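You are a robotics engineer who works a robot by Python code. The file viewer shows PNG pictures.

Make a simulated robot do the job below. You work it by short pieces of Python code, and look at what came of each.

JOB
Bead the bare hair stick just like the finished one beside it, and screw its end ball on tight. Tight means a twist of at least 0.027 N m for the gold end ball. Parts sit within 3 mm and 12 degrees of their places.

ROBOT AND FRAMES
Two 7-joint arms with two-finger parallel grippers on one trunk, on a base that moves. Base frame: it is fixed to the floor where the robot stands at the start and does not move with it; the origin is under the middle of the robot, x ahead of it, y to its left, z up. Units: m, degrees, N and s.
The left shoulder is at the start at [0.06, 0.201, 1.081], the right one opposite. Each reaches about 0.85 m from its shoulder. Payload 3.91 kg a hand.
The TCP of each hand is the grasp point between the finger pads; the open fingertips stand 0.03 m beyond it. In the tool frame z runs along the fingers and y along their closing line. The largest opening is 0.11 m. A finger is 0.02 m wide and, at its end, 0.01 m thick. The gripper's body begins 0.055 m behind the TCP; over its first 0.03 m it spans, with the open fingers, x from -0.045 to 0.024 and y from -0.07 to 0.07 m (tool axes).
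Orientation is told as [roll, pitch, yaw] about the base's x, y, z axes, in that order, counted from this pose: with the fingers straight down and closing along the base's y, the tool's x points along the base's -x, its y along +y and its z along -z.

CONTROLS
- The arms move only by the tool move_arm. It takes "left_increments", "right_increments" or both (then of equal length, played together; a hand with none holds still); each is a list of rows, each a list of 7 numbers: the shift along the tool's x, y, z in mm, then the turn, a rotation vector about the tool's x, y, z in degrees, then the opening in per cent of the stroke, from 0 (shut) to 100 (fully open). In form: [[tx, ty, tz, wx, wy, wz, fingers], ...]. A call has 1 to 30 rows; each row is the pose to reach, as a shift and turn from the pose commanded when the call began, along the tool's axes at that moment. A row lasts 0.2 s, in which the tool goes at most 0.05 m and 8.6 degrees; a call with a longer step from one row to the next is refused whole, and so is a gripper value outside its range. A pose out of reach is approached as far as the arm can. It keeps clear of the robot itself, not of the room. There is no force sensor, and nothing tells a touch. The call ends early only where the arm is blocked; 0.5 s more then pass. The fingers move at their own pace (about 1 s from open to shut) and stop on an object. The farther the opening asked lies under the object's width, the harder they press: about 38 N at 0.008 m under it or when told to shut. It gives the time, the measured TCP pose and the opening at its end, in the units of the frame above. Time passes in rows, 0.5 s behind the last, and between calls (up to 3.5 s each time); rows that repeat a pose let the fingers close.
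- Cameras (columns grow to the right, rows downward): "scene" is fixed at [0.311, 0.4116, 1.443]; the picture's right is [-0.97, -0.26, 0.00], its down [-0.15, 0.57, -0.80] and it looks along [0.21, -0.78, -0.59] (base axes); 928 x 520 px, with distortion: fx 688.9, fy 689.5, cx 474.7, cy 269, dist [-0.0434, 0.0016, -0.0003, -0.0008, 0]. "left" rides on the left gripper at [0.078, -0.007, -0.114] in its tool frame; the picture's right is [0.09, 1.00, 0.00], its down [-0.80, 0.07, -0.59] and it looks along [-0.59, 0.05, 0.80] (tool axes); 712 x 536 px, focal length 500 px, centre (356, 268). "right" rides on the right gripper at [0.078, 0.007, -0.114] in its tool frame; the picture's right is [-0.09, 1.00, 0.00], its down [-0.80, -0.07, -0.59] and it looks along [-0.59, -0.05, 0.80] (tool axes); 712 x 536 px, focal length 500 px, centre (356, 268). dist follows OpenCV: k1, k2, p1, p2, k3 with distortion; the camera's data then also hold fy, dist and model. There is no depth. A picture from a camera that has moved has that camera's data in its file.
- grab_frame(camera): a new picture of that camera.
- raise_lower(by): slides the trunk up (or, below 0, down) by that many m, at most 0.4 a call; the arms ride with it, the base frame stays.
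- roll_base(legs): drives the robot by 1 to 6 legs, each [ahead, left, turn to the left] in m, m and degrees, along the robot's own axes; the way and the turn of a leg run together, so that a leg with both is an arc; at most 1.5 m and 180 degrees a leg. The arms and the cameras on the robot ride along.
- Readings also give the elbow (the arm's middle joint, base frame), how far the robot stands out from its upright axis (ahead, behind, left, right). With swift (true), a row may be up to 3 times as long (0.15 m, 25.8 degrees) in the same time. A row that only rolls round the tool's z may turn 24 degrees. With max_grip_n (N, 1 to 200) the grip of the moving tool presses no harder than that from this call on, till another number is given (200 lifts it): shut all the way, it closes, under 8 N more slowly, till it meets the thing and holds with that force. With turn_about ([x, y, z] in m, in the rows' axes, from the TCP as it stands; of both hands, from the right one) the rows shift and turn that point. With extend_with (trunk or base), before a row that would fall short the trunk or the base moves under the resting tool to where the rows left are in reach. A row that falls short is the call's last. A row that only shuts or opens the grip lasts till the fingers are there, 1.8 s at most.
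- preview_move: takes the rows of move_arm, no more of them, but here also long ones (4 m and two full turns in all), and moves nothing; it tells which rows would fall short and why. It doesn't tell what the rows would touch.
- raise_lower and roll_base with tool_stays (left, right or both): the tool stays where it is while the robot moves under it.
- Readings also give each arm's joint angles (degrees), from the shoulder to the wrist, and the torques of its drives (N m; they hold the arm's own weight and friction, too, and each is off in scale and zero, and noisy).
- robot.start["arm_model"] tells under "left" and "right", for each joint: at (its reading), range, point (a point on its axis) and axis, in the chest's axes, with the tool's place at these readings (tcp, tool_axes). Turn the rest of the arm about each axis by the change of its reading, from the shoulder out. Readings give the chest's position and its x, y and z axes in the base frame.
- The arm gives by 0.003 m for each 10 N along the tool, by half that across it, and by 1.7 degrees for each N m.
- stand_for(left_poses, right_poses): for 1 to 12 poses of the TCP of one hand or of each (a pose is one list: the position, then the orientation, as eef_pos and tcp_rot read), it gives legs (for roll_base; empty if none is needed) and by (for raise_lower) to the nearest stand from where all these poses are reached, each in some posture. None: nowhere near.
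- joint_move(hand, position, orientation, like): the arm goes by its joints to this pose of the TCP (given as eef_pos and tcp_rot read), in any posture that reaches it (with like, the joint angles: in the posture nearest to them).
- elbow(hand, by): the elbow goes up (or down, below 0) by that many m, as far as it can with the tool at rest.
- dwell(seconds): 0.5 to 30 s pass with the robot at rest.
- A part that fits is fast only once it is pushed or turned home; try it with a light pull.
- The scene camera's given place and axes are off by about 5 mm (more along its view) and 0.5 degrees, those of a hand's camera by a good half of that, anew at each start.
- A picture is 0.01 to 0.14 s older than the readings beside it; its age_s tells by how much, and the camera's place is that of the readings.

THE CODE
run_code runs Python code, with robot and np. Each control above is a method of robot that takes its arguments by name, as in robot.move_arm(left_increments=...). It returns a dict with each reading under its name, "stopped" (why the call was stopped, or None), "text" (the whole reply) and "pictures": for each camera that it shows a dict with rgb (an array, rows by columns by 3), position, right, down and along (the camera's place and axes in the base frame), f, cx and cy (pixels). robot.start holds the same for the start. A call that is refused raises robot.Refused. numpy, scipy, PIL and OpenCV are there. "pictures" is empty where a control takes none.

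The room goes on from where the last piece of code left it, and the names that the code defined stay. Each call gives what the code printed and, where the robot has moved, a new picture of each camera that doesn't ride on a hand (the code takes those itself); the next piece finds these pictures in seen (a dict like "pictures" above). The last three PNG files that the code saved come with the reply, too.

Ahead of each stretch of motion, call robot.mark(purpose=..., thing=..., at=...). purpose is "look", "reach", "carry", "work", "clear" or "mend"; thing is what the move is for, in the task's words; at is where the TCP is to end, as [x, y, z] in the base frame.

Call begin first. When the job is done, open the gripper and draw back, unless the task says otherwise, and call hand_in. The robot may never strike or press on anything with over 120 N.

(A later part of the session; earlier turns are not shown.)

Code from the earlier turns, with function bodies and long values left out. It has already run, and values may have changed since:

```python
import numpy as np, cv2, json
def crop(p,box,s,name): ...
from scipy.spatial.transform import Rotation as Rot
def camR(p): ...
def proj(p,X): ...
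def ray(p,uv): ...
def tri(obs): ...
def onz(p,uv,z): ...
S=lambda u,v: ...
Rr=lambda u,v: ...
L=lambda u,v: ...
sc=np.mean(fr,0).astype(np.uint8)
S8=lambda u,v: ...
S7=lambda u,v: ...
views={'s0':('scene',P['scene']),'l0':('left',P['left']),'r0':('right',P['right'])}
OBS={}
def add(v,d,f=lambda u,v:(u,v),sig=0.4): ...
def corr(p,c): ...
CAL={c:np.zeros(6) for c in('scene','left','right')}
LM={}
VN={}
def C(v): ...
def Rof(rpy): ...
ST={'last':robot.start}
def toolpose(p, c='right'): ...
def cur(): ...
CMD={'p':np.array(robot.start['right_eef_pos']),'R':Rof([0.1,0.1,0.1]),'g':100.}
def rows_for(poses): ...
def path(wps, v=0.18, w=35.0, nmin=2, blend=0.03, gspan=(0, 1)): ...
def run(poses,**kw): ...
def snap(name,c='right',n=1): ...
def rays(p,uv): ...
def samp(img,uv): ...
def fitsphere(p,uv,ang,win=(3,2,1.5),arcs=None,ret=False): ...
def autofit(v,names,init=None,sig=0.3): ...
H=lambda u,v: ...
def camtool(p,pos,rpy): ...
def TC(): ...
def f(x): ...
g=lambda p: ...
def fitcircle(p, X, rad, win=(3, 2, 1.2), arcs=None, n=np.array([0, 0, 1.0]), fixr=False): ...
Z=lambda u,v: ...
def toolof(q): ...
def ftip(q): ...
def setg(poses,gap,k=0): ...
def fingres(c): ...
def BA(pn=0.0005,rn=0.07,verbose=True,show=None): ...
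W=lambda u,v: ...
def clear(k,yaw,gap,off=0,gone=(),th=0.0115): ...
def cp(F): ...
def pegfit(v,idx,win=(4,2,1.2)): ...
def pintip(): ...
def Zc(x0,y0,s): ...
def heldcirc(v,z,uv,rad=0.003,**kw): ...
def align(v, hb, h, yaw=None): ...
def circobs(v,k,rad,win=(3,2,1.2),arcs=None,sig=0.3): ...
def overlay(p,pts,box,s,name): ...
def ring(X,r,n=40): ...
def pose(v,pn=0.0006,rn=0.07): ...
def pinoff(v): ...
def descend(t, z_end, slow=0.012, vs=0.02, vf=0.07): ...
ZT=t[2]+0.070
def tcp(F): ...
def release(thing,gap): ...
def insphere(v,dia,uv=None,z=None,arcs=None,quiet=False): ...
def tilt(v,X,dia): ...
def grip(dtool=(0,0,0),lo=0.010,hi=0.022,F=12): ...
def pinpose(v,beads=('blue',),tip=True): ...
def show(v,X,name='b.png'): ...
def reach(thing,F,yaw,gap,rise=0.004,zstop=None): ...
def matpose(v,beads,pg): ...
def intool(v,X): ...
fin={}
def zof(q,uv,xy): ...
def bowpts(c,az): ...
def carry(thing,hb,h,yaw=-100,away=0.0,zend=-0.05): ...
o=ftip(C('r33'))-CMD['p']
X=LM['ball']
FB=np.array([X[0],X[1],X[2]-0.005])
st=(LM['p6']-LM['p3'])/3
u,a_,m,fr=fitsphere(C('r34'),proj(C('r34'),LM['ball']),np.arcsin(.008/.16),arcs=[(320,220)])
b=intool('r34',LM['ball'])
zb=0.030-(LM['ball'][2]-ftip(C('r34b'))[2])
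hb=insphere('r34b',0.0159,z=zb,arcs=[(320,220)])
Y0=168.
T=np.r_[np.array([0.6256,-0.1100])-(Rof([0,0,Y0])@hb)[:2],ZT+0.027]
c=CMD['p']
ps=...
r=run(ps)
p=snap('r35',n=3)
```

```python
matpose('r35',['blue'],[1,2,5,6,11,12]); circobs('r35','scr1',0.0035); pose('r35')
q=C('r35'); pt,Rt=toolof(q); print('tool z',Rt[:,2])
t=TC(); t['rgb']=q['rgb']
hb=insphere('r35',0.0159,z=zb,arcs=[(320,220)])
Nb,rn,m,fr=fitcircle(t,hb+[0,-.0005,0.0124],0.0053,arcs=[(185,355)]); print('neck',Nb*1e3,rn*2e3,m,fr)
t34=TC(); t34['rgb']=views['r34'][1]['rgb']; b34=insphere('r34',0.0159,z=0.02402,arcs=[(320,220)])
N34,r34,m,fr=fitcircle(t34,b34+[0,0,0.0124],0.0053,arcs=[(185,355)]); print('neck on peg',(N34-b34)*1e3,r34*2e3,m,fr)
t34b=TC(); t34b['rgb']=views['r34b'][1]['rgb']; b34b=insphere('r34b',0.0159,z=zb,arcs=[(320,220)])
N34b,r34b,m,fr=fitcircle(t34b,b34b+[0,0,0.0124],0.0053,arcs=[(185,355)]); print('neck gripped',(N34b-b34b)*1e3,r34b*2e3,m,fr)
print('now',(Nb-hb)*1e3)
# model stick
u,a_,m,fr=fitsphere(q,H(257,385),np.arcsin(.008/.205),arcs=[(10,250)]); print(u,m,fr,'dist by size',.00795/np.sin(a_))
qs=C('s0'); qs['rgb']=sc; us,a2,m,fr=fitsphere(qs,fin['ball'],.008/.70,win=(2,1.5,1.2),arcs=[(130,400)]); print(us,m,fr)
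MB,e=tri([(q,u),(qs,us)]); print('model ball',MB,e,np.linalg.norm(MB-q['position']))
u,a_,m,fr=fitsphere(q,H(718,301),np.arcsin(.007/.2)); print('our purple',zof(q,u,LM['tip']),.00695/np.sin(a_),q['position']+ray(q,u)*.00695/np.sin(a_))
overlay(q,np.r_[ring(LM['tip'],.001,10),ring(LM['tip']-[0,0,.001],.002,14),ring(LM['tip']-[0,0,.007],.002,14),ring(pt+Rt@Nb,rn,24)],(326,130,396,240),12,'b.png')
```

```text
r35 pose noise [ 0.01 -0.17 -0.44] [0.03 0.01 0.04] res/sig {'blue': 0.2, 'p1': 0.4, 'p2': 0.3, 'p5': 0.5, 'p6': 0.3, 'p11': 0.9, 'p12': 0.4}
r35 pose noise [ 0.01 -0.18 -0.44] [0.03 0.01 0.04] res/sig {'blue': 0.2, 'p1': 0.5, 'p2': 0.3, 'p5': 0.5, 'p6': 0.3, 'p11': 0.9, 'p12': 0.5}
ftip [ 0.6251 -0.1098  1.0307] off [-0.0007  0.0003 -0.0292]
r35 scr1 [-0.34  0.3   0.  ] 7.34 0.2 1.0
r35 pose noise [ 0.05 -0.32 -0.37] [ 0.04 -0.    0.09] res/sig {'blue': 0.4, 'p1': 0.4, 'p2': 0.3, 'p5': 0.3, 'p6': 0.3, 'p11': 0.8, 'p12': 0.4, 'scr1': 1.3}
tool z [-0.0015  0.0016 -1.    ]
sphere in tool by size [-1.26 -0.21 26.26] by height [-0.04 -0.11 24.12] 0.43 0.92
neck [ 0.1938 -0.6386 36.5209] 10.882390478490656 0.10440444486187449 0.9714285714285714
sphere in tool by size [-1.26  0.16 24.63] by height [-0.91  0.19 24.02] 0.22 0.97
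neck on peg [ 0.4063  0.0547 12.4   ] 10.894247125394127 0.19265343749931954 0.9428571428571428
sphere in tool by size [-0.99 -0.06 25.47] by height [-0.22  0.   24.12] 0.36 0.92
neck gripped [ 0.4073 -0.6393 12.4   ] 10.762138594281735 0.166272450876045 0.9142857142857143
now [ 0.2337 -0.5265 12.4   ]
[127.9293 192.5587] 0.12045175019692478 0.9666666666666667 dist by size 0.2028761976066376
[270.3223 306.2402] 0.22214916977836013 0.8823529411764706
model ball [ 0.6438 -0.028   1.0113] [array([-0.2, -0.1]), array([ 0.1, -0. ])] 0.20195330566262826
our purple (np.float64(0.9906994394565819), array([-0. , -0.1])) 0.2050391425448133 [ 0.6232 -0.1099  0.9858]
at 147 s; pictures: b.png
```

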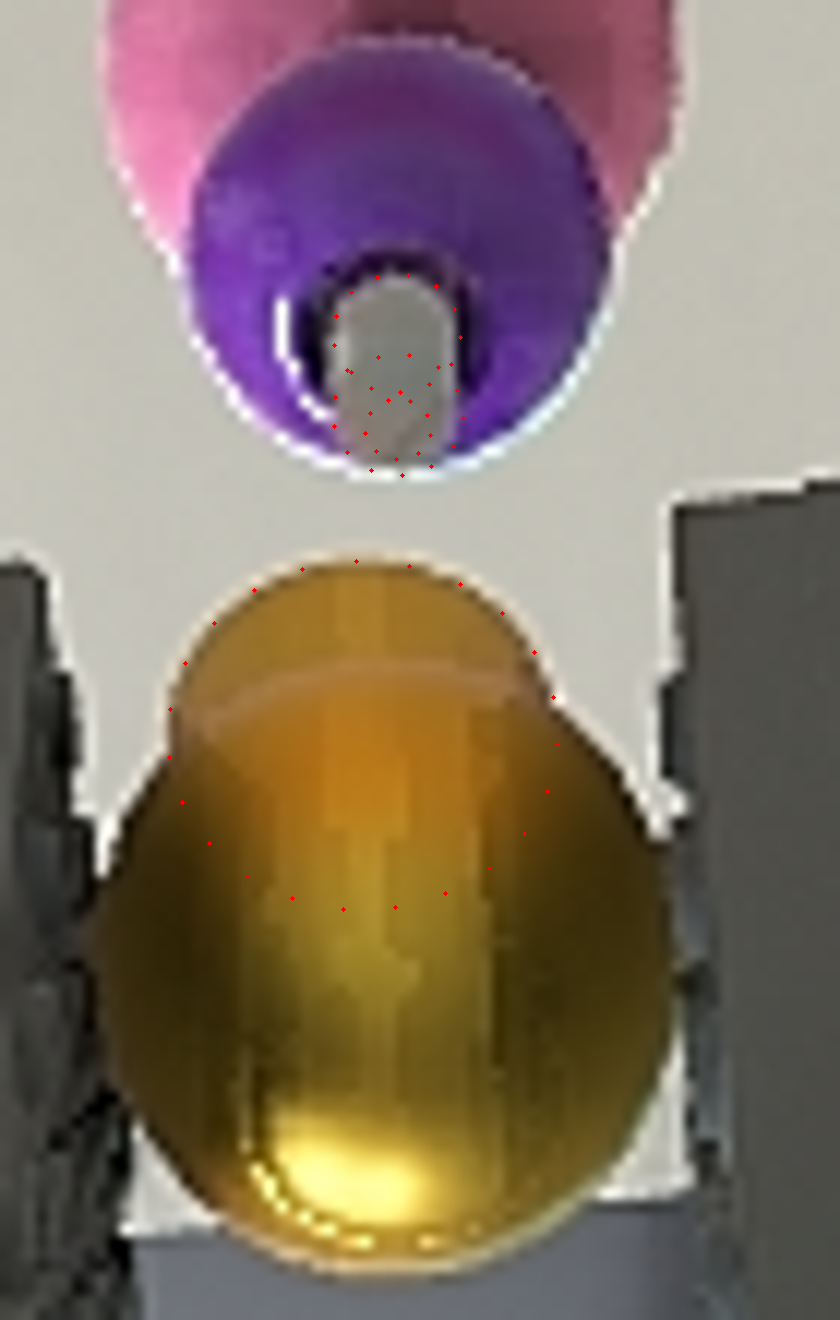

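```python
hn=np.array([-0.0001,-0.0004,0.0373])
t=align('r35',hn,0.0053)+[0,0.0002,0]; print((t-CMD['p'])*1e3)
z0=CMD['p'][2]; fr_=[0.14,0.36,0.56,0.71,0.82,0.90,0.96,1.0]
r=run([(np.r_[t[:2],z0+(t[2]-z0)*f],CMD['R'],0) for f in fr_]); print(r['right_joint torques'])
p=snap('r36',n=3); crop(p,(296,120,416,260),8,'b.png')
matpose('r36',['blue'],[1,2,5,6,11,12]); hb2=insphere('r36',0.0159,z=zb,arcs=[(320,220)])
s=snap('s36','scene',n=5); crop(s,(300,235,360,300),14,'a.png')
```

```text
[  0.0844  -0.7152 -21.1611]
t 149.4 pos [0.6252, -0.1094, 1.0392] err [-0.7  1.4  0.4] rot [-0.1, 0.0, 167.7] gap 0.0148 stopped None q [-0.6, 58.8, 35.9, 48.1, -48.4, 89.6, -139.1]
[-6.68, -17.43, 3.89, -4.02, -0.1, 0.03, 0.03]
r36 pose noise [ 0.39 -0.28 -0.79] [ 0.04  0.12 -0.03] res/sig {'blue': 0.3, 'p1': 0.8, 'p2': 0.1, 'p5': 0.2, 'p6': 0.4, 'p11': 0.5, 'p12': 0.4}
r36 pose noise [ 0.4  -0.28 -0.79] [ 0.04  0.12 -0.03] res/sig {'blue': 0.3, 'p1': 0.8, 'p2': 0.1, 'p5': 0.3, 'p6': 0.4, 'p11': 0.5, 'p12': 0.4}
ftip [ 0.6257 -0.1113  1.0087] off [-0.0002 -0.0005 -0.0301]
sphere in tool by size [-1.04 -0.13 26.13] by height [ 0.11 -0.04 24.12] 0.36 0.94
at 149 s; pictures: scene, b.png, a.png
```

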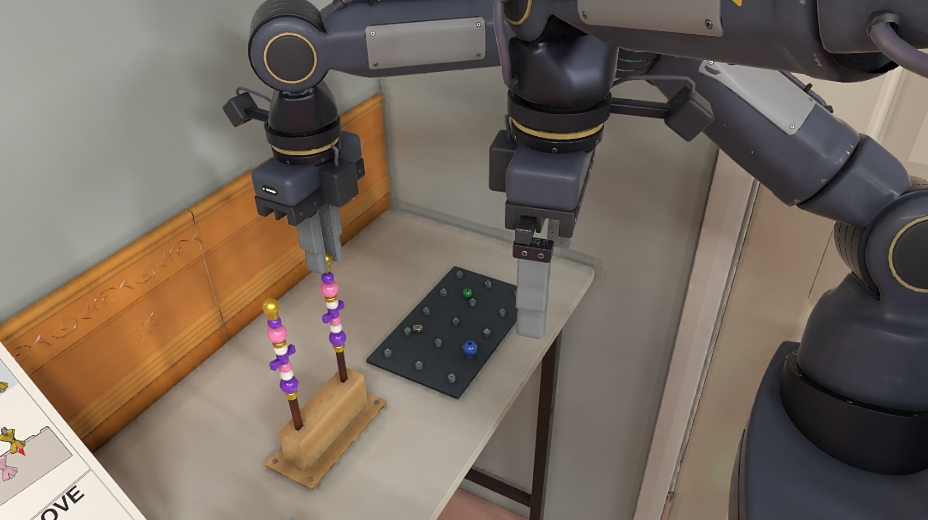

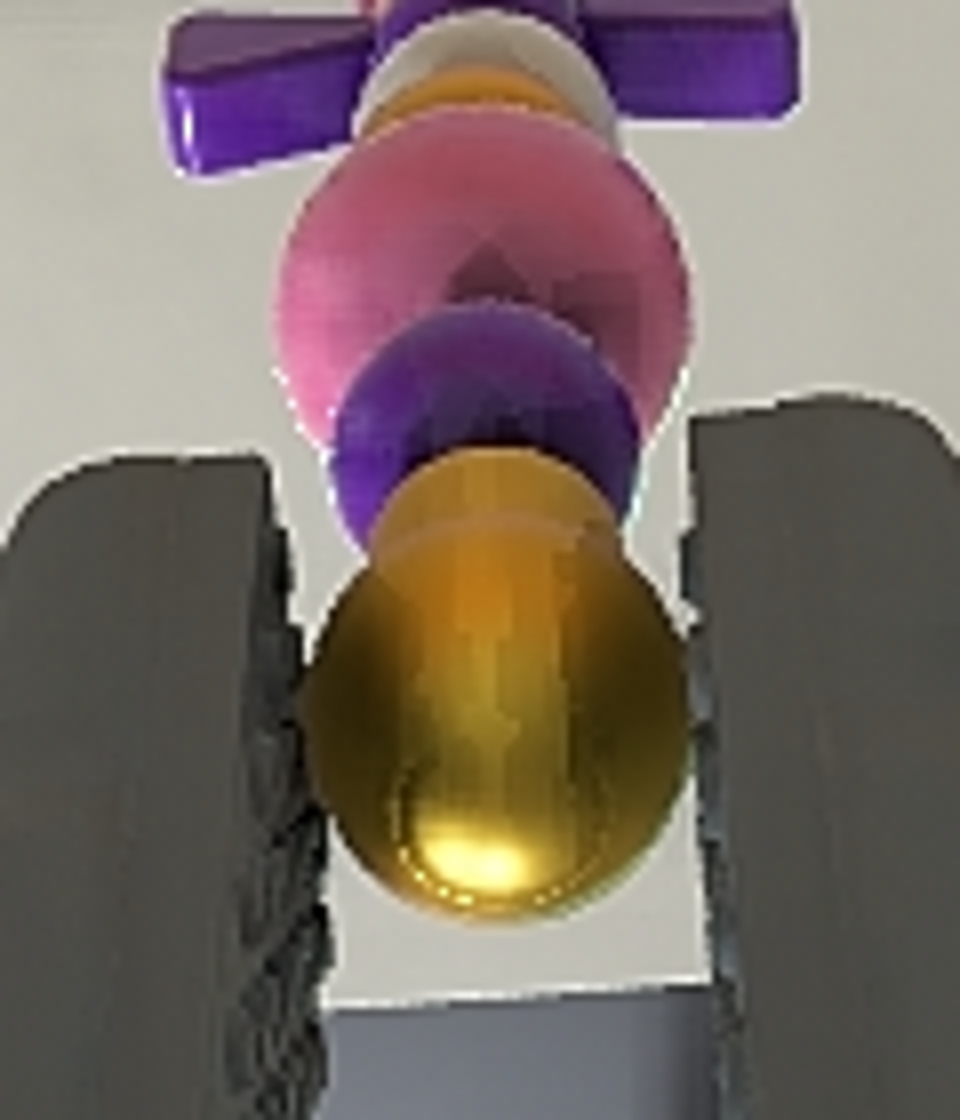

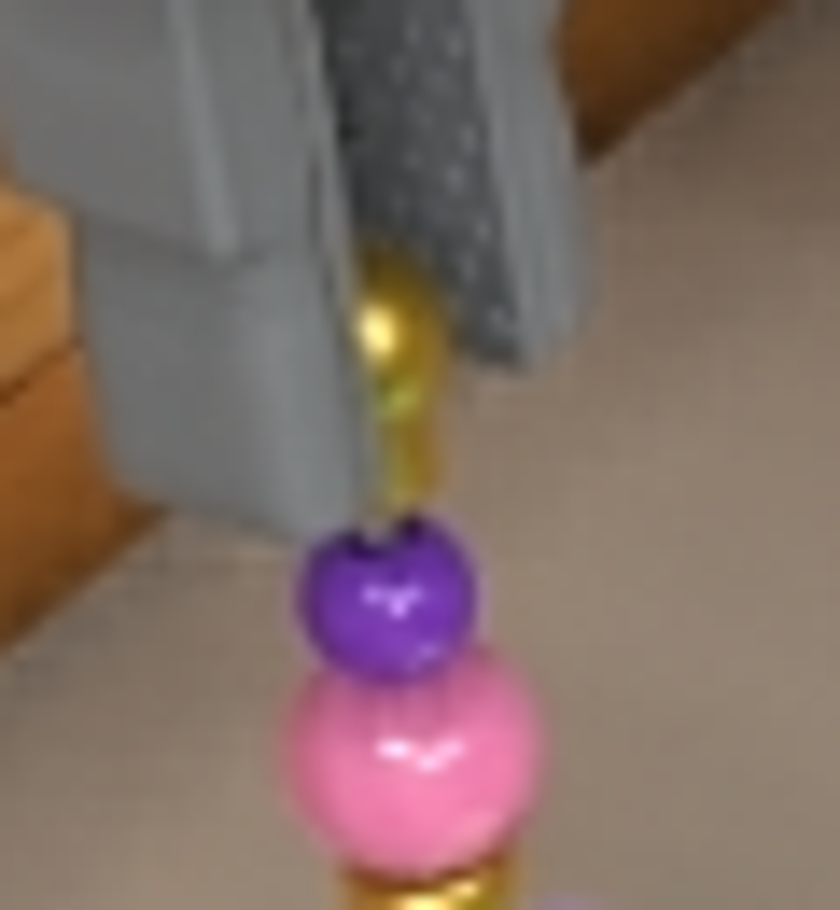

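```python
def roll(total,d=(0,0,0),g=0,step=20.,**kw):
    n=int(np.ceil(abs(total)/step)); w=np.r_[0.45,np.ones(n-1),0.55]; s=np.cumsum(w)/w.sum(); d=np.array(d,float)
    dt=CMD['R'].T@d*1e3
    rows=[[float(dt[0]*min(1,3*f)),float(dt[1]*min(1,3*f)),float(dt[2]*f),0.,0.,float(total*f),float(g)] for f in s]
    r=robot.move_arm(right_increments=rows,**kw); ST['last']=r
    CMD['p']=CMD['p']+d; CMD['R']=CMD['R']@Rot.from_rotvec([0,0,np.radians(total)]).as_matrix(); CMD['g']=g
    print('t',r['clock'],'pos',r['right_eef_pos'],'err',np.round((np.array(r['right_eef_pos'])-CMD['p'])*1e3,1),'rot',r['right_tcp_rot'],'gap',r['right_finger_gap'],'stopped',r['stopped'],'q',r['right_joint angles'],'tq',r['right_joint torques'],r.get("right joints allow a turn about the tool's z of"))
    return r
robot.mark(purpose='work',thing='gold end ball',at=[0.6253,-0.1103,1.036])
try:
    r=roll(290,(-0.0002,0.0006,-0.0012),max_grip_n=6)
    p=snap('r37',n=3); crop(p,(0,0,712,400),2,'a.png'); crop(p,(296,120,416,260),8,'b.png')
    s=snap('s37','scene',n=5); crop(s,(300,235,360,330),10,'c.png')
except robot.Refused as e: print('refused',e)
```

```text
t 153.0 pos [0.6265, -0.1107, 1.0393] err [ 0.8 -0.5  1.7] rot [-0.2, 0.0, -122.0] gap 0.0148 stopped None q [-18.0, 55.5, -9.7, 47.6, -11.7, 81.8, 136.3] tq [-6.02, -15.27, 0.97, -5.34, 0.03, 0.12, 0.01] [40.0, -320.0]
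at 153 s; pictures: scene, a.png, b.png, c.png
```

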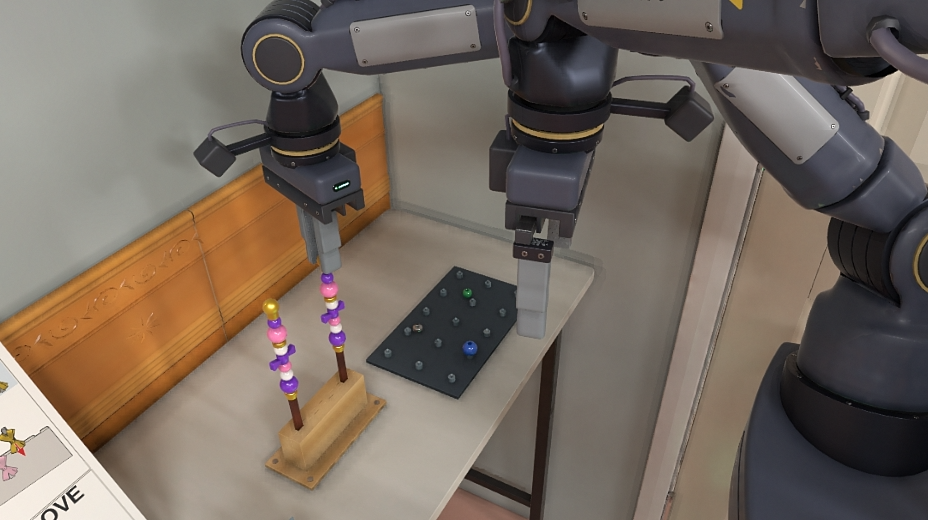

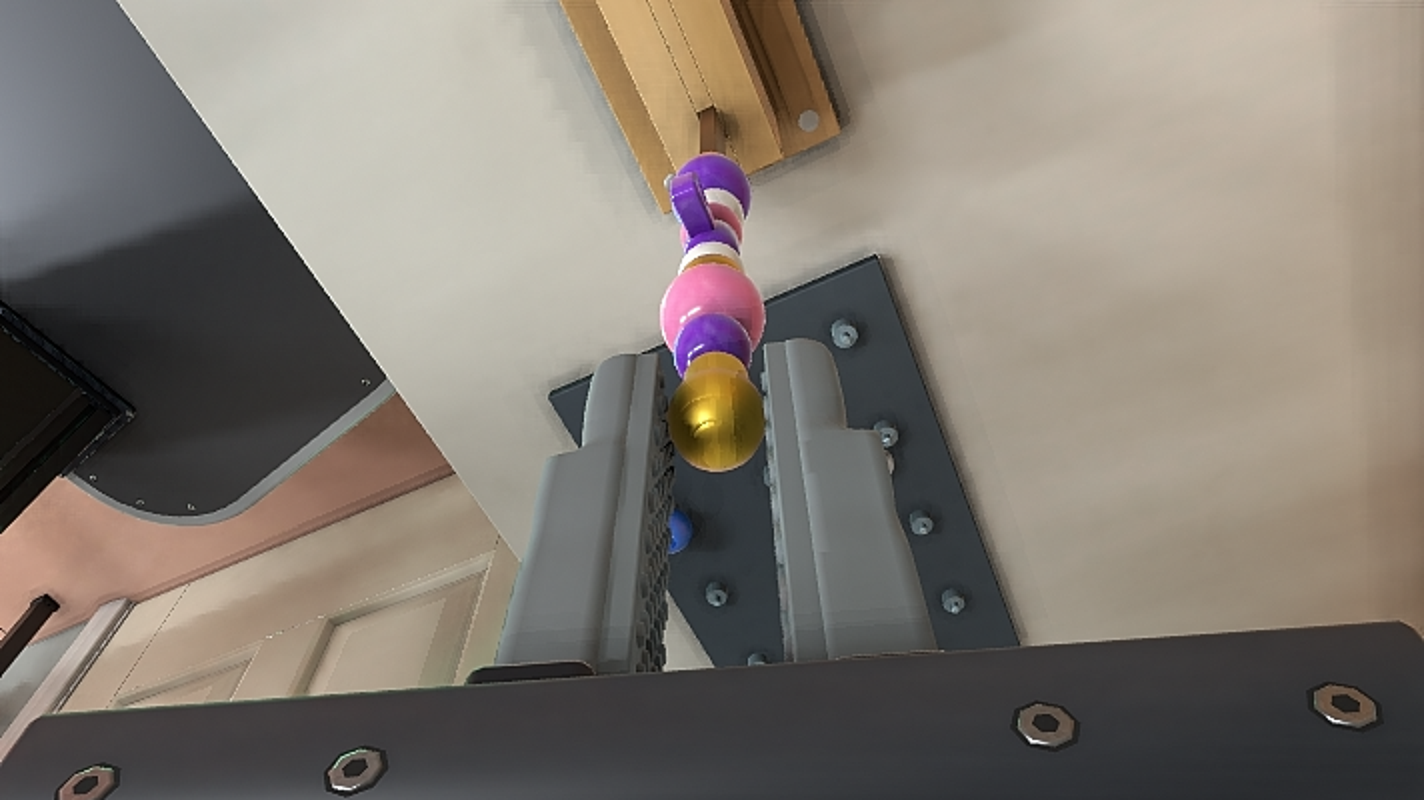

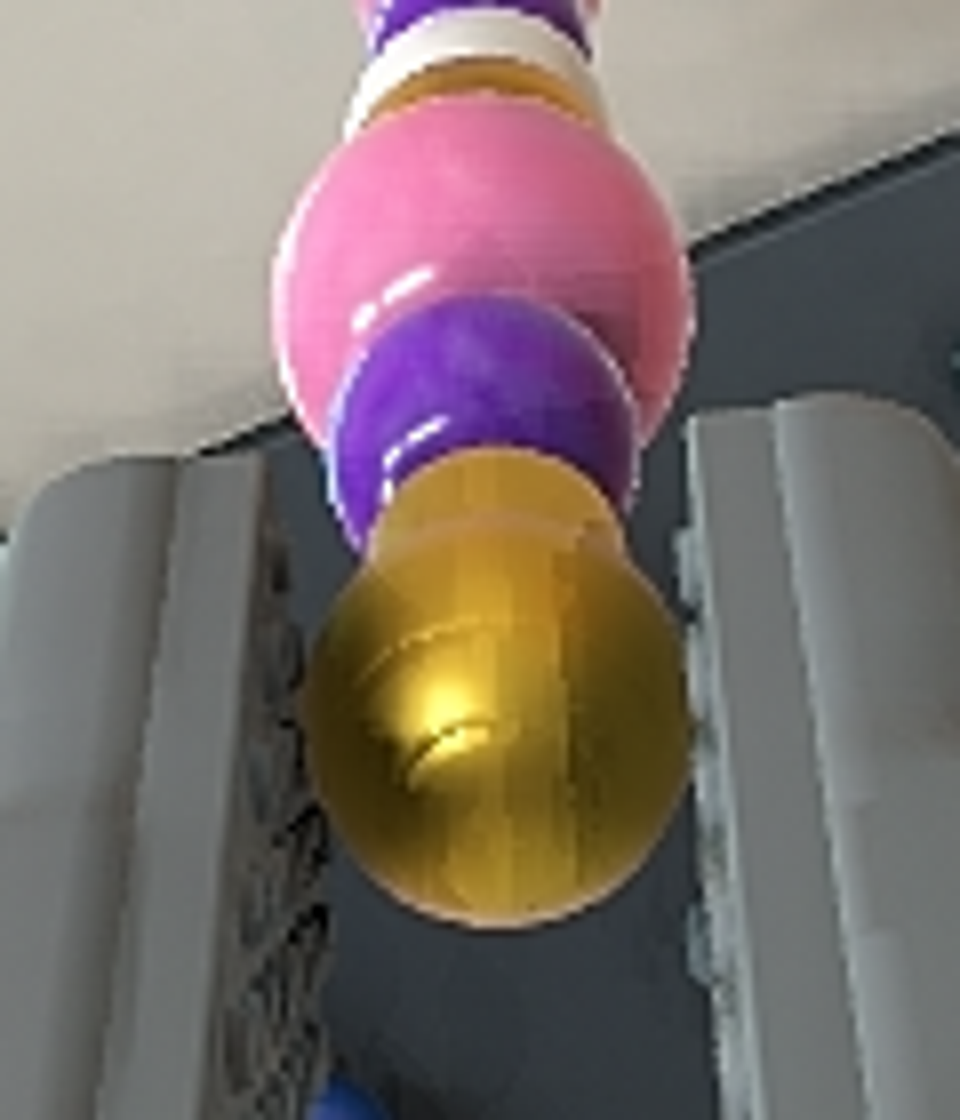

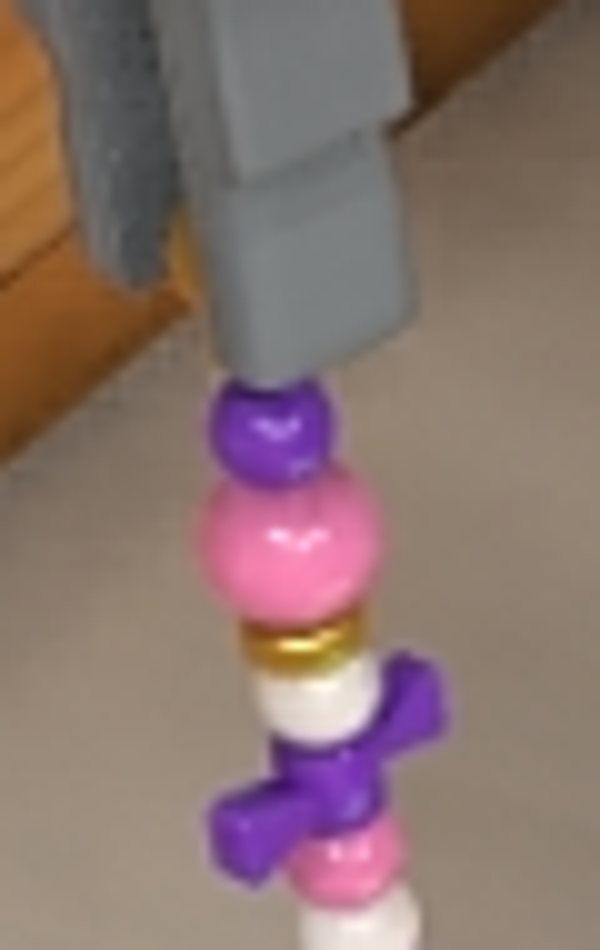

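```python
LM['p13']=LM['p11']+(LM['p11']-LM['p12']); LM['p10']=LM['p13']-st*1.0 if False else LM['p10']
matpose('r37',[],[2,8,9,13]); circobs('r37','scr3',0.0035); pose('r37')
def ballz(v):
    q=C(v); pt,Rt=toolof(q); t=TC(); t['rgb']=q['rgb']
    Nb,rn,m,fr=fitcircle(t,np.array([0,0,0.0373]),0.00547,arcs=[(195,345)],fixr=True)
    u,a_,m2,fr2=fitsphere(t,proj(t,[0,0,.024]),np.arcsin(.008/.16),win=(4,2,1.5),arcs=[(30,150)])
    X=onz(t,u,0.0241)
    print(v,'ftip',ftip(q),'neck in tool',np.round(Nb*1e3,2),'ball in tool',np.round(X*1e3,2),'ball world',pt+Rt@X,'z on pin axis',zof(q,u,LM['tip']))
for v in('r35','r36','r37'): ballz(v)
for v in('r36','r37'):
    q=C(v)
    for k,d,z,arcs in(('purple',.007,.9908,[(170,370)]),('pink',.01,.9758,[(150,390)])):
        u,a_,m,fr=fitsphere(q,proj(q,np.r_[LM['tip'][:2],z]),np.arcsin(d/np.linalg.norm(np.r_[LM['tip'][:2],z]-q['position'])),arcs=arcs); print(v,k,onz(q,u,z),round(m,2))
q=C('s37'); pt,Rt=toolof(C('r37'))
overlay(q,np.array([pt+Rt@[x,y,.0297] for x in(-.0098,.0098) for y in(-.0082,.0082)]),(300,235,360,300),14,'a.png')
q=C('s36'); pt,Rt=toolof(C('r36'))
overlay(q,np.array([pt+Rt@[x,y,.0297] for x in(-.0098,.0098) for y in(-.0082,.0082)]),(300,235,360,300),14,'b.png')
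```

```text
r37 pose noise [ 0.76  0.27 -0.2 ] [-0.04  0.12 -0.02] res/sig {'p2': 1.1, 'p8': 0.4, 'p9': 0.2, 'p13': 0.8}
r37 pose noise [ 0.77  0.27 -0.2 ] [-0.04  0.12 -0.01] res/sig {'p2': 1.0, 'p8': 0.4, 'p9': 0.2, 'p13': 0.8}
ftip [ 0.6264 -0.1105  1.0086] off [ 0.0007 -0.0003 -0.029 ]
r37 scr3 [0.38 0.03 0.  ] 7.07 0.19 1.0
r37 pose noise [0.56 0.33 0.03] [-0.05  0.14 -0.05] res/sig {'p2': 0.9, 'p8': 0.4, 'p9': 0.3, 'p13': 1.0, 'scr3': 0.8}
r35 ftip [ 0.6252 -0.1098  1.0306] neck in tool [-0.21 -0.67 37.3 ] ball in tool [-0.87  0.03 24.1 ] ball world [ 0.6244 -0.1097  1.0365] z on pin axis (np.float64(1.038271831649061), array([0.1, 0.3]))
r36 ftip [ 0.6257 -0.1113  1.0087] neck in tool [ 0.07 -0.03 37.3 ] ball in tool [-0.23 -0.09 24.1 ] ball world [ 0.6255 -0.1111  1.0146] z on pin axis (np.float64(1.0138134046115228), array([-0.2, -0.7]))
r37 ftip [ 0.6261 -0.1106  1.0084] neck in tool [ 0.08 -0.02 37.3 ] ball in tool [-0.76 -0.04 24.1 ] ball world [ 0.6257 -0.1112  1.0143] z on pin axis (np.float64(1.015127927383654), array([ 0.7, -0.5]))
r36 purple [ 0.6256 -0.1108  0.9908] 0.23
r36 pink [ 0.6258 -0.1108  0.9758] 0.18
r37 purple [ 0.6261 -0.11    0.9908] 0.2
r37 pink [ 0.6257 -0.11    0.9758] 0.2
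at 153 s; pictures: a.png, b.png
```

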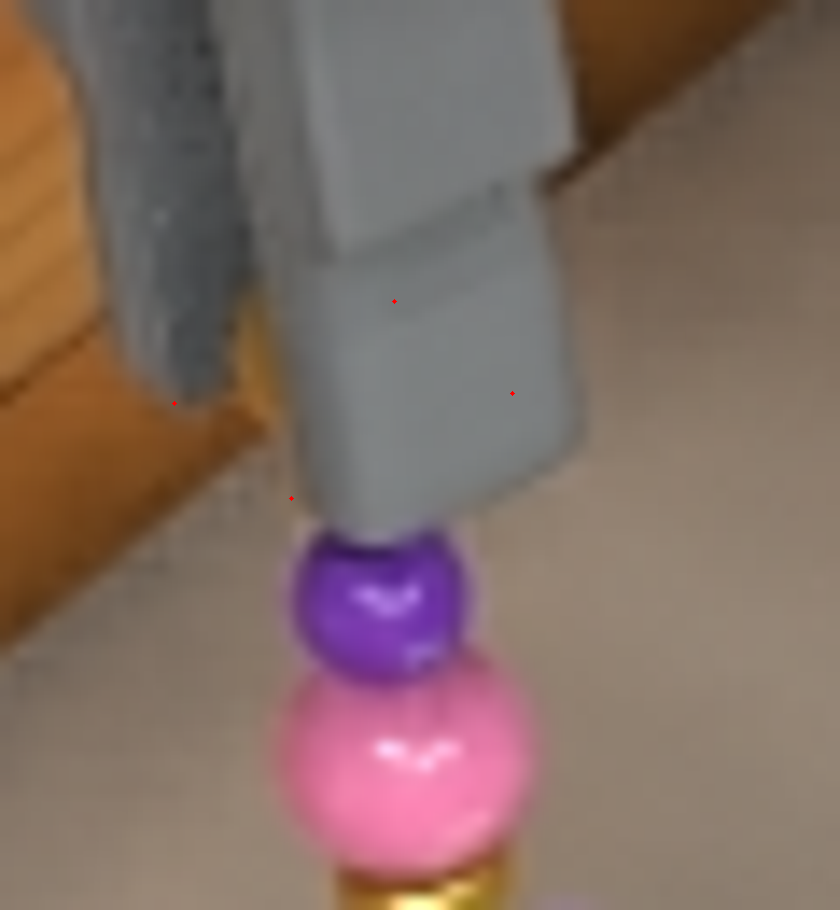

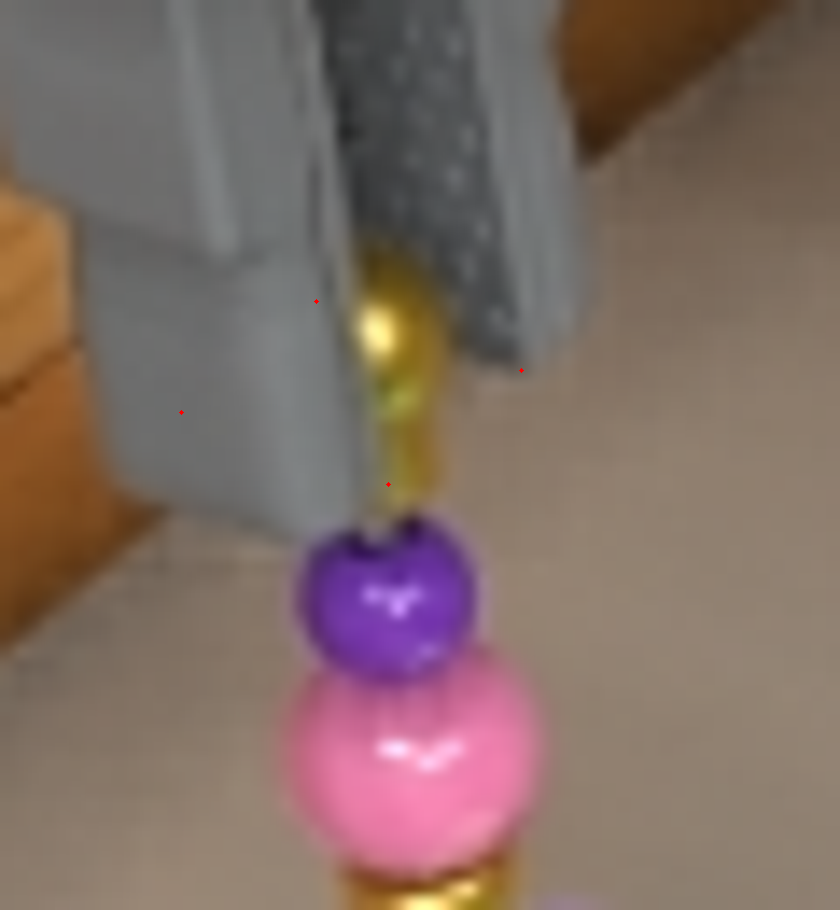

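```python
r=roll(30,(-0.0004,0.0001,-0.0017),step=8)
p=snap('r38',n=3); crop(p,(0,0,712,400),2,'a.png'); crop(p,(296,120,416,260),8,'b.png')
matpose('r38',[],[0,1,2,3,4,5,6,7,8,9,10,11,12,13]); ballz('r38')
```

```text
t 154.3 pos [0.6267, -0.1093, 1.0378] err [1.4 0.8 1.9] rot [0.2, 0.2, -152.0] gap 0.0148 stopped None q [-20.6, 55.6, -15.7, 48.4, -7.0, 80.6, 164.4] tq [-5.38, -14.83, 0.46, -4.5, -0.04, -0.01, 0.03] [10.0, -350.0]
r38 pose noise [-0.02  0.29  0.24] [-0.04  0.   -0.03] res/sig {'p1': 0.6, 'p2': 0.8, 'p3': 0.3, 'p4': 0.3, 'p5': 0.3, 'p6': 0.6, 'p7': 0.5, 'p8': 0.3, 'p9': 0.3, 'p10': 0.5, 'p11': 0.1, 'p13': 0.5}
r38 pose noise [-0.03  0.29  0.24] [-0.04  0.   -0.03] res/sig {'p1': 0.6, 'p2': 0.8, 'p3': 0.3, 'p4': 0.3, 'p5': 0.3, 'p6': 0.7, 'p7': 0.5, 'p8': 0.3, 'p9': 0.3, 'p10': 0.5, 'p11': 0.1, 'p13': 0.5}
ftip [ 0.6259 -0.11    1.0082] off [ 0.0006  0.0001 -0.0276]
r38 ftip [ 0.6259 -0.11    1.0082] neck in tool [-0.01  0.   37.3 ] ball in tool [ 0.27 -0.15 24.1 ] ball world [ 0.6261 -0.1097  1.0141] z on pin axis (np.float64(1.012445877866162), array([-0.1,  0.3]))
at 154 s; pictures: scene, a.png, b.png
```

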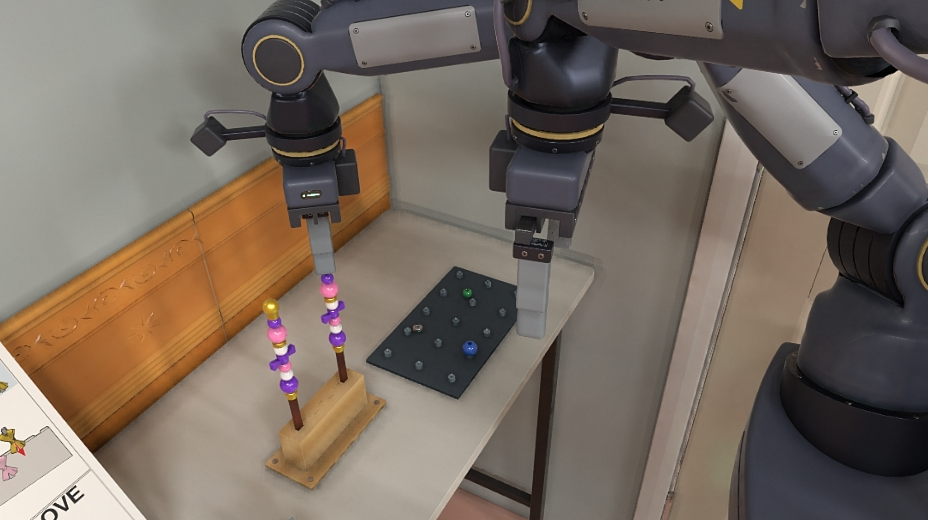

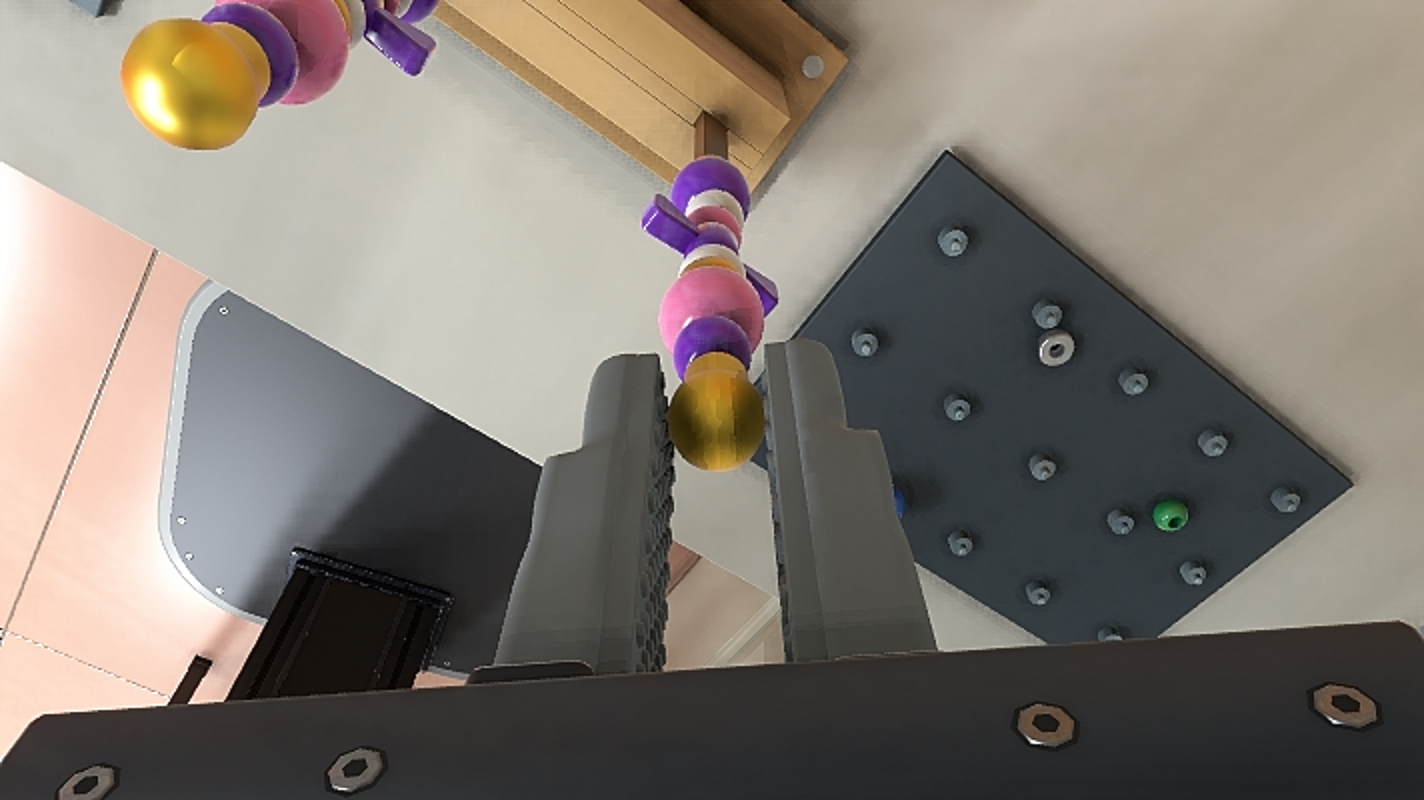

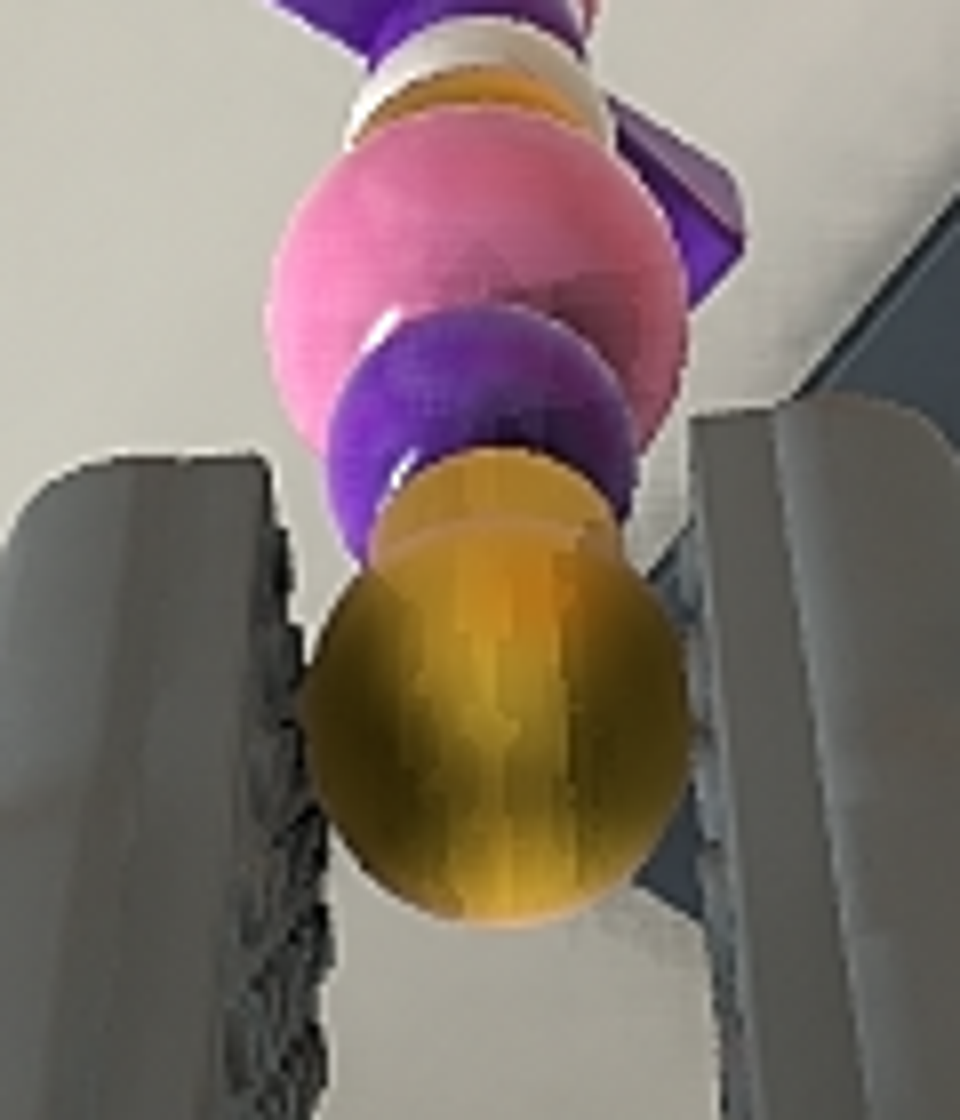

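```python
c=CMD['p'].copy()
r=run([(c+[0,0,0.0018],CMD['R'],0),(c+[0,0,0.0035],CMD['R'],0)]); print(r['right_joint torques'])
p=snap('r39',n=3); crop(p,(296,120,416,260),8,'b.png')
matpose('r39',[],[0,1,2,3,4,5,6,7,8,9,10,11,12,13]); ballz('r39')
```

```text
t 155.0 pos [0.6271, -0.1098, 1.0381] err [ 1.8  0.3 -1.3] rot [0.1, 0.1, -152.0] gap 0.0148 stopped None q [-20.5, 55.6, -15.8, 48.3, -7.0, 80.9, 164.3]
[-6.09, -17.85, 1.09, -5.99, -0.12, -0.04, -0.04]
r39 pose noise [-0.17  0.69  0.04] [-0.08 -0.01  0.04] res/sig {'p1': 0.7, 'p2': 0.1, 'p3': 0.4, 'p4': 0.2, 'p5': 0.4, 'p6': 0.2, 'p7': 0.6, 'p8': 0.4, 'p9': 0.4, 'p10': 0.2, 'p11': 0.4, 'p13': 0.5}
r39 pose noise [-0.17  0.69 -0.02] [-0.08 -0.01  0.05] res/sig {'p2': 0.2, 'p3': 0.3, 'p4': 0.3, 'p5': 0.3, 'p6': 0.2, 'p7': 0.5, 'p8': 0.3, 'p9': 0.4, 'p10': 0.2, 'p11': 0.4, 'p13': 0.5}
ftip [ 0.6262 -0.1107  1.0085] off [ 0.0009 -0.0006 -0.0309]
r39 ftip [ 0.6262 -0.1107  1.0085] neck in tool [-0.01 -0.02 37.3 ] ball in tool [ 0.43 -0.12 24.1 ] ball world [ 0.6265 -0.1104  1.0144] z on pin axis (np.float64(1.012417969191589), array([ 0.2, -0.5]))
at 155 s; pictures: scene, b.png
```

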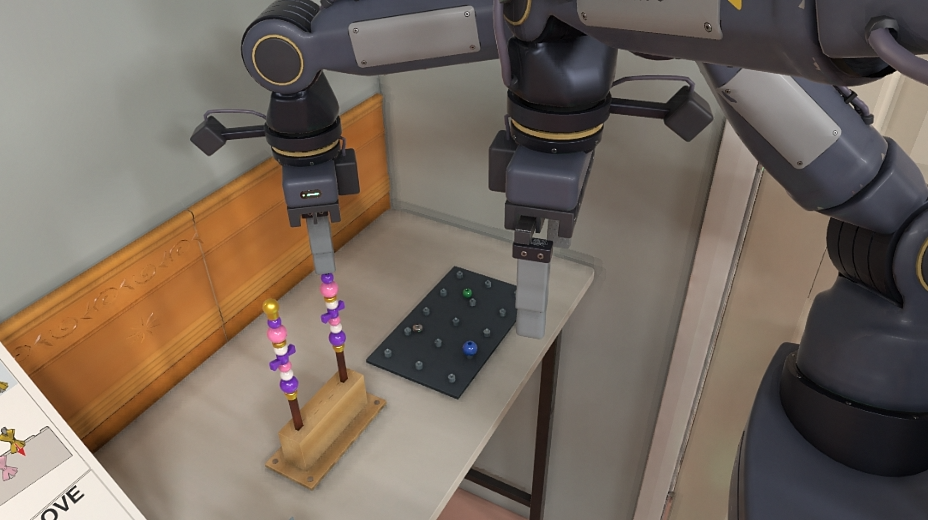

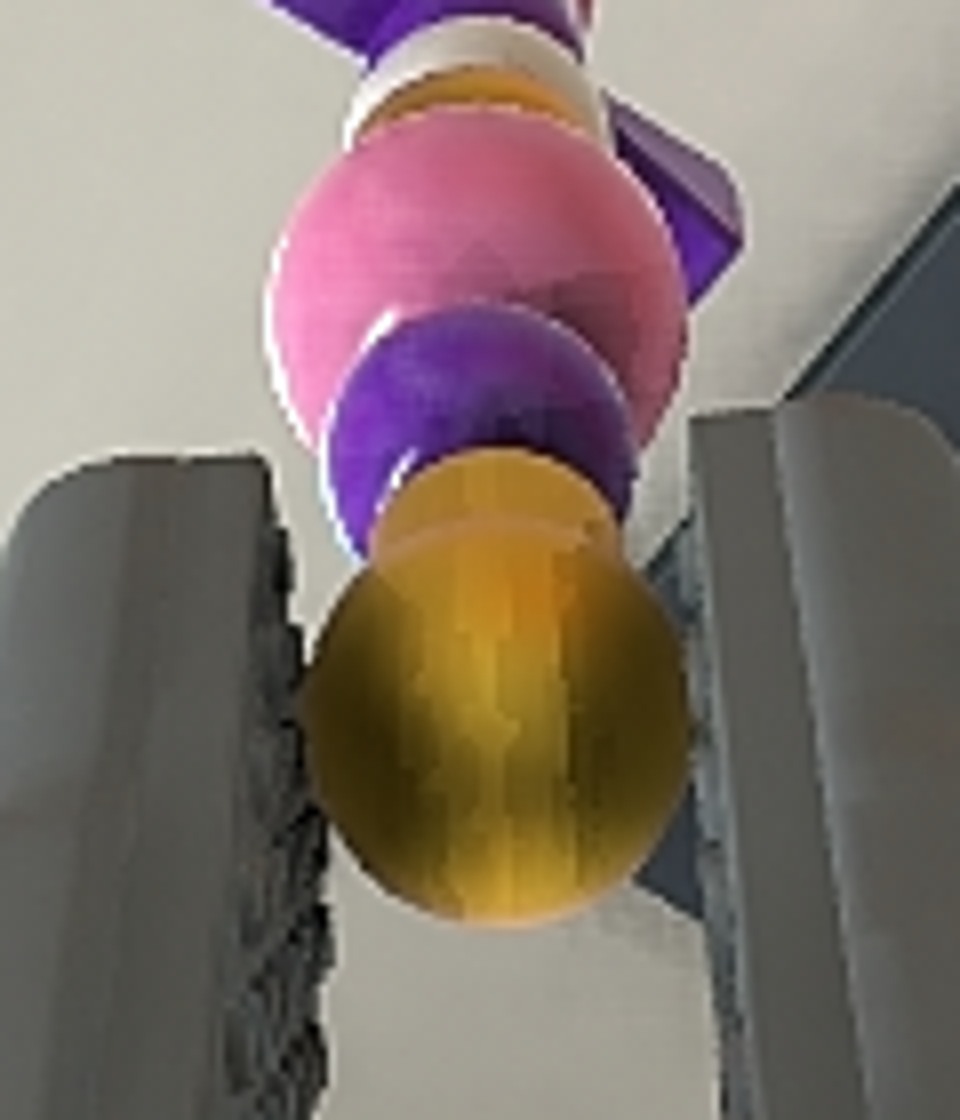

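```python
AM=robot.start['arm_model']['right']
def fk(qd):
    pts=[np.array(p,float) for p in AM['point']]+[np.array(AM['tcp'],float)]; ax=[np.array(a,float) for a in AM['axis']]
    for j in range(7):
        R=Rot.from_rotvec(ax[j]/np.linalg.norm(ax[j])*np.radians(qd[j]-AM['at'][j])).as_matrix()
        for k in range(j+1,8): pts[k]=pts[j]+R@(pts[k]-pts[j])
        for k in range(j+1,7): ax[k]=R@ax[k]
    return pts,ax
def basis(qd):
    pts,ax=fk(qd); g=np.array([0,0,-9.81]); B=np.zeros((4,4))
    for j in range(4):
        for i,(P_,last) in enumerate(((pts[3],3),(pts[5],5),(pts[7],7))):
            if j<last: B[j,i]=-ax[j]@np.cross(P_-pts[j],g)
        B[j,3]=-ax[j]@np.cross(pts[7]-pts[j],[0,0,-1.])
    return B
D=[([20.2,-5.7,4.1,91.3,-18.8,88.7,-16.6],[-1.47,-6.5,2.6,-5.79]),([12.5,24.2,4.4,94.6,-24.9,60.3,28.0],[-4.07,-12.41,3.16,-4.56]),([11.4,64.9,17.4,63.5,-42.8,59.2,-56.3],[-6.2,-17.62,3.74,-3.92]),([-2.0,58.2,36.3,45.3,-48.2,92.6,-139.9],[-6.09,-17.6,3.77,-3.78])]
A=np.concatenate([basis(q_)[:,:2] for q_,t_ in D]); y=np.concatenate([t_ for q_,t_ in D]); m_=np.linalg.lstsq(A,y,rcond=None)[0]; print(m_,np.round((A@m_-y).reshape(-1,4),2))
def force(q_,t_):
    B=basis(q_); e=np.array(t_[:4])-B[:,:2]@m_; return round(float(B[:,3]@e/(B[:,3]@B[:,3])),1),np.round(e,2)
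for n,q_,t_ in[('r36',[-0.6,58.8,35.9,48.1,-48.4,89.6,-139.1],[-6.68,-17.43,3.89,-4.02]),('r37',[-18.0,55.5,-9.7,47.6,-11.7,81.8,136.3],[-6.02,-15.27,0.97,-5.34]),('r38',[-20.6,55.6,-15.7,48.4,-7.0,80.6,164.4],[-5.38,-14.83,0.46,-4.5]),('r39',[-20.5,55.6,-15.8,48.3,-7.0,80.9,164.3],[-6.09,-17.85,1.09,-5.99])]+[(i,*d) for i,d in enumerate(D)]: print(n,'downward load on the hand, N',force(q_,t_))
```

```text
[2.5052 2.0979] [[-0.15  0.09 -0.53 -0.29]
 [ 0.07  0.47 -0.8  -0.52]
 [-0.2  -0.17 -0.39 -0.14]
 [-0.28  0.08 -0.37 -0.5 ]]
r36 downward load on the hand, N (-0.0, array([-0.29,  0.13,  0.32,  0.25]))
r37 downward load on the hand, N (-2.8, array([0.17, 1.61, 0.02, 0.89]))
r38 downward load on the hand, N (-4.1, array([ 0.76,  1.88, -0.1 ,  1.8 ]))
r39 downward load on the hand, N (1.2, array([ 0.06, -1.13,  0.54,  0.31]))
0 downward load on the hand, N (-0.1, array([ 0.15, -0.09,  0.53,  0.29]))
1 downward load on the hand, N (0.6, array([-0.07, -0.47,  0.8 ,  0.52]))
2 downward load on the hand, N (-0.2, array([0.2 , 0.17, 0.39, 0.14]))
3 downward load on the hand, N (-0.1, array([ 0.28, -0.08,  0.37,  0.5 ]))
at 155 s; pictures: none, as the robot has not moved
```

```python
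c=CMD['p'].copy()
r=run([(c+[0,0,0.0016],CMD['R'],0)]); print(force(r['right_joint angles'],r['right_joint torques']))
p=snap('r40',n=3); crop(p,(296,120,416,260),8,'b.png')
matpose('r40',[],[0,1,2,3,4,5,6,7,8,9,10,11,12,13]); ballz('r40')
```

```text
t 155.4 pos [0.6257, -0.11, 1.0415] err [0.4 0.1 0.5] rot [0.2, 0.1, -151.9] gap 0.0148 stopped None q [-20.6, 55.5, -15.8, 48.0, -7.0, 81.3, 164.3]
(0.6, array([-0.26, -0.76,  0.31,  0.62]))
r40 pose noise [-0.83  0.07 -0.27] [-0.04 -0.01 -0.02] res/sig {'p0': 0.5, 'p1': 0.5, 'p2': 0.6, 'p3': 0.6, 'p4': 0.2, 'p5': 0.1, 'p6': 0.4, 'p7': 0.3, 'p8': 0.3, 'p9': 0.5, 'p10': 0.6, 'p11': 0.8, 'p13': 0.8}
r40 pose noise [-0.82  0.08 -0.26] [-0.04 -0.01 -0.01] res/sig {'p0': 0.6, 'p2': 0.6, 'p3': 0.6, 'p4': 0.2, 'p5': 0.2, 'p6': 0.4, 'p7': 0.3, 'p8': 0.3, 'p9': 0.5, 'p10': 0.6, 'p11': 0.7, 'p13': 0.8}
ftip [ 0.6253 -0.1112  1.0111] off [-0.     -0.0011 -0.0298]
r40 ftip [ 0.6253 -0.1112  1.0111] neck in tool [ 0.05 -0.05 37.3 ] ball in tool [ 0.55 -0.1  24.1 ] ball world [ 0.6257 -0.1108  1.0171] z on pin axis (np.float64(1.0167460193140354), array([ 0.2, -0.6]))
at 156 s; pictures: scene, b.png
```

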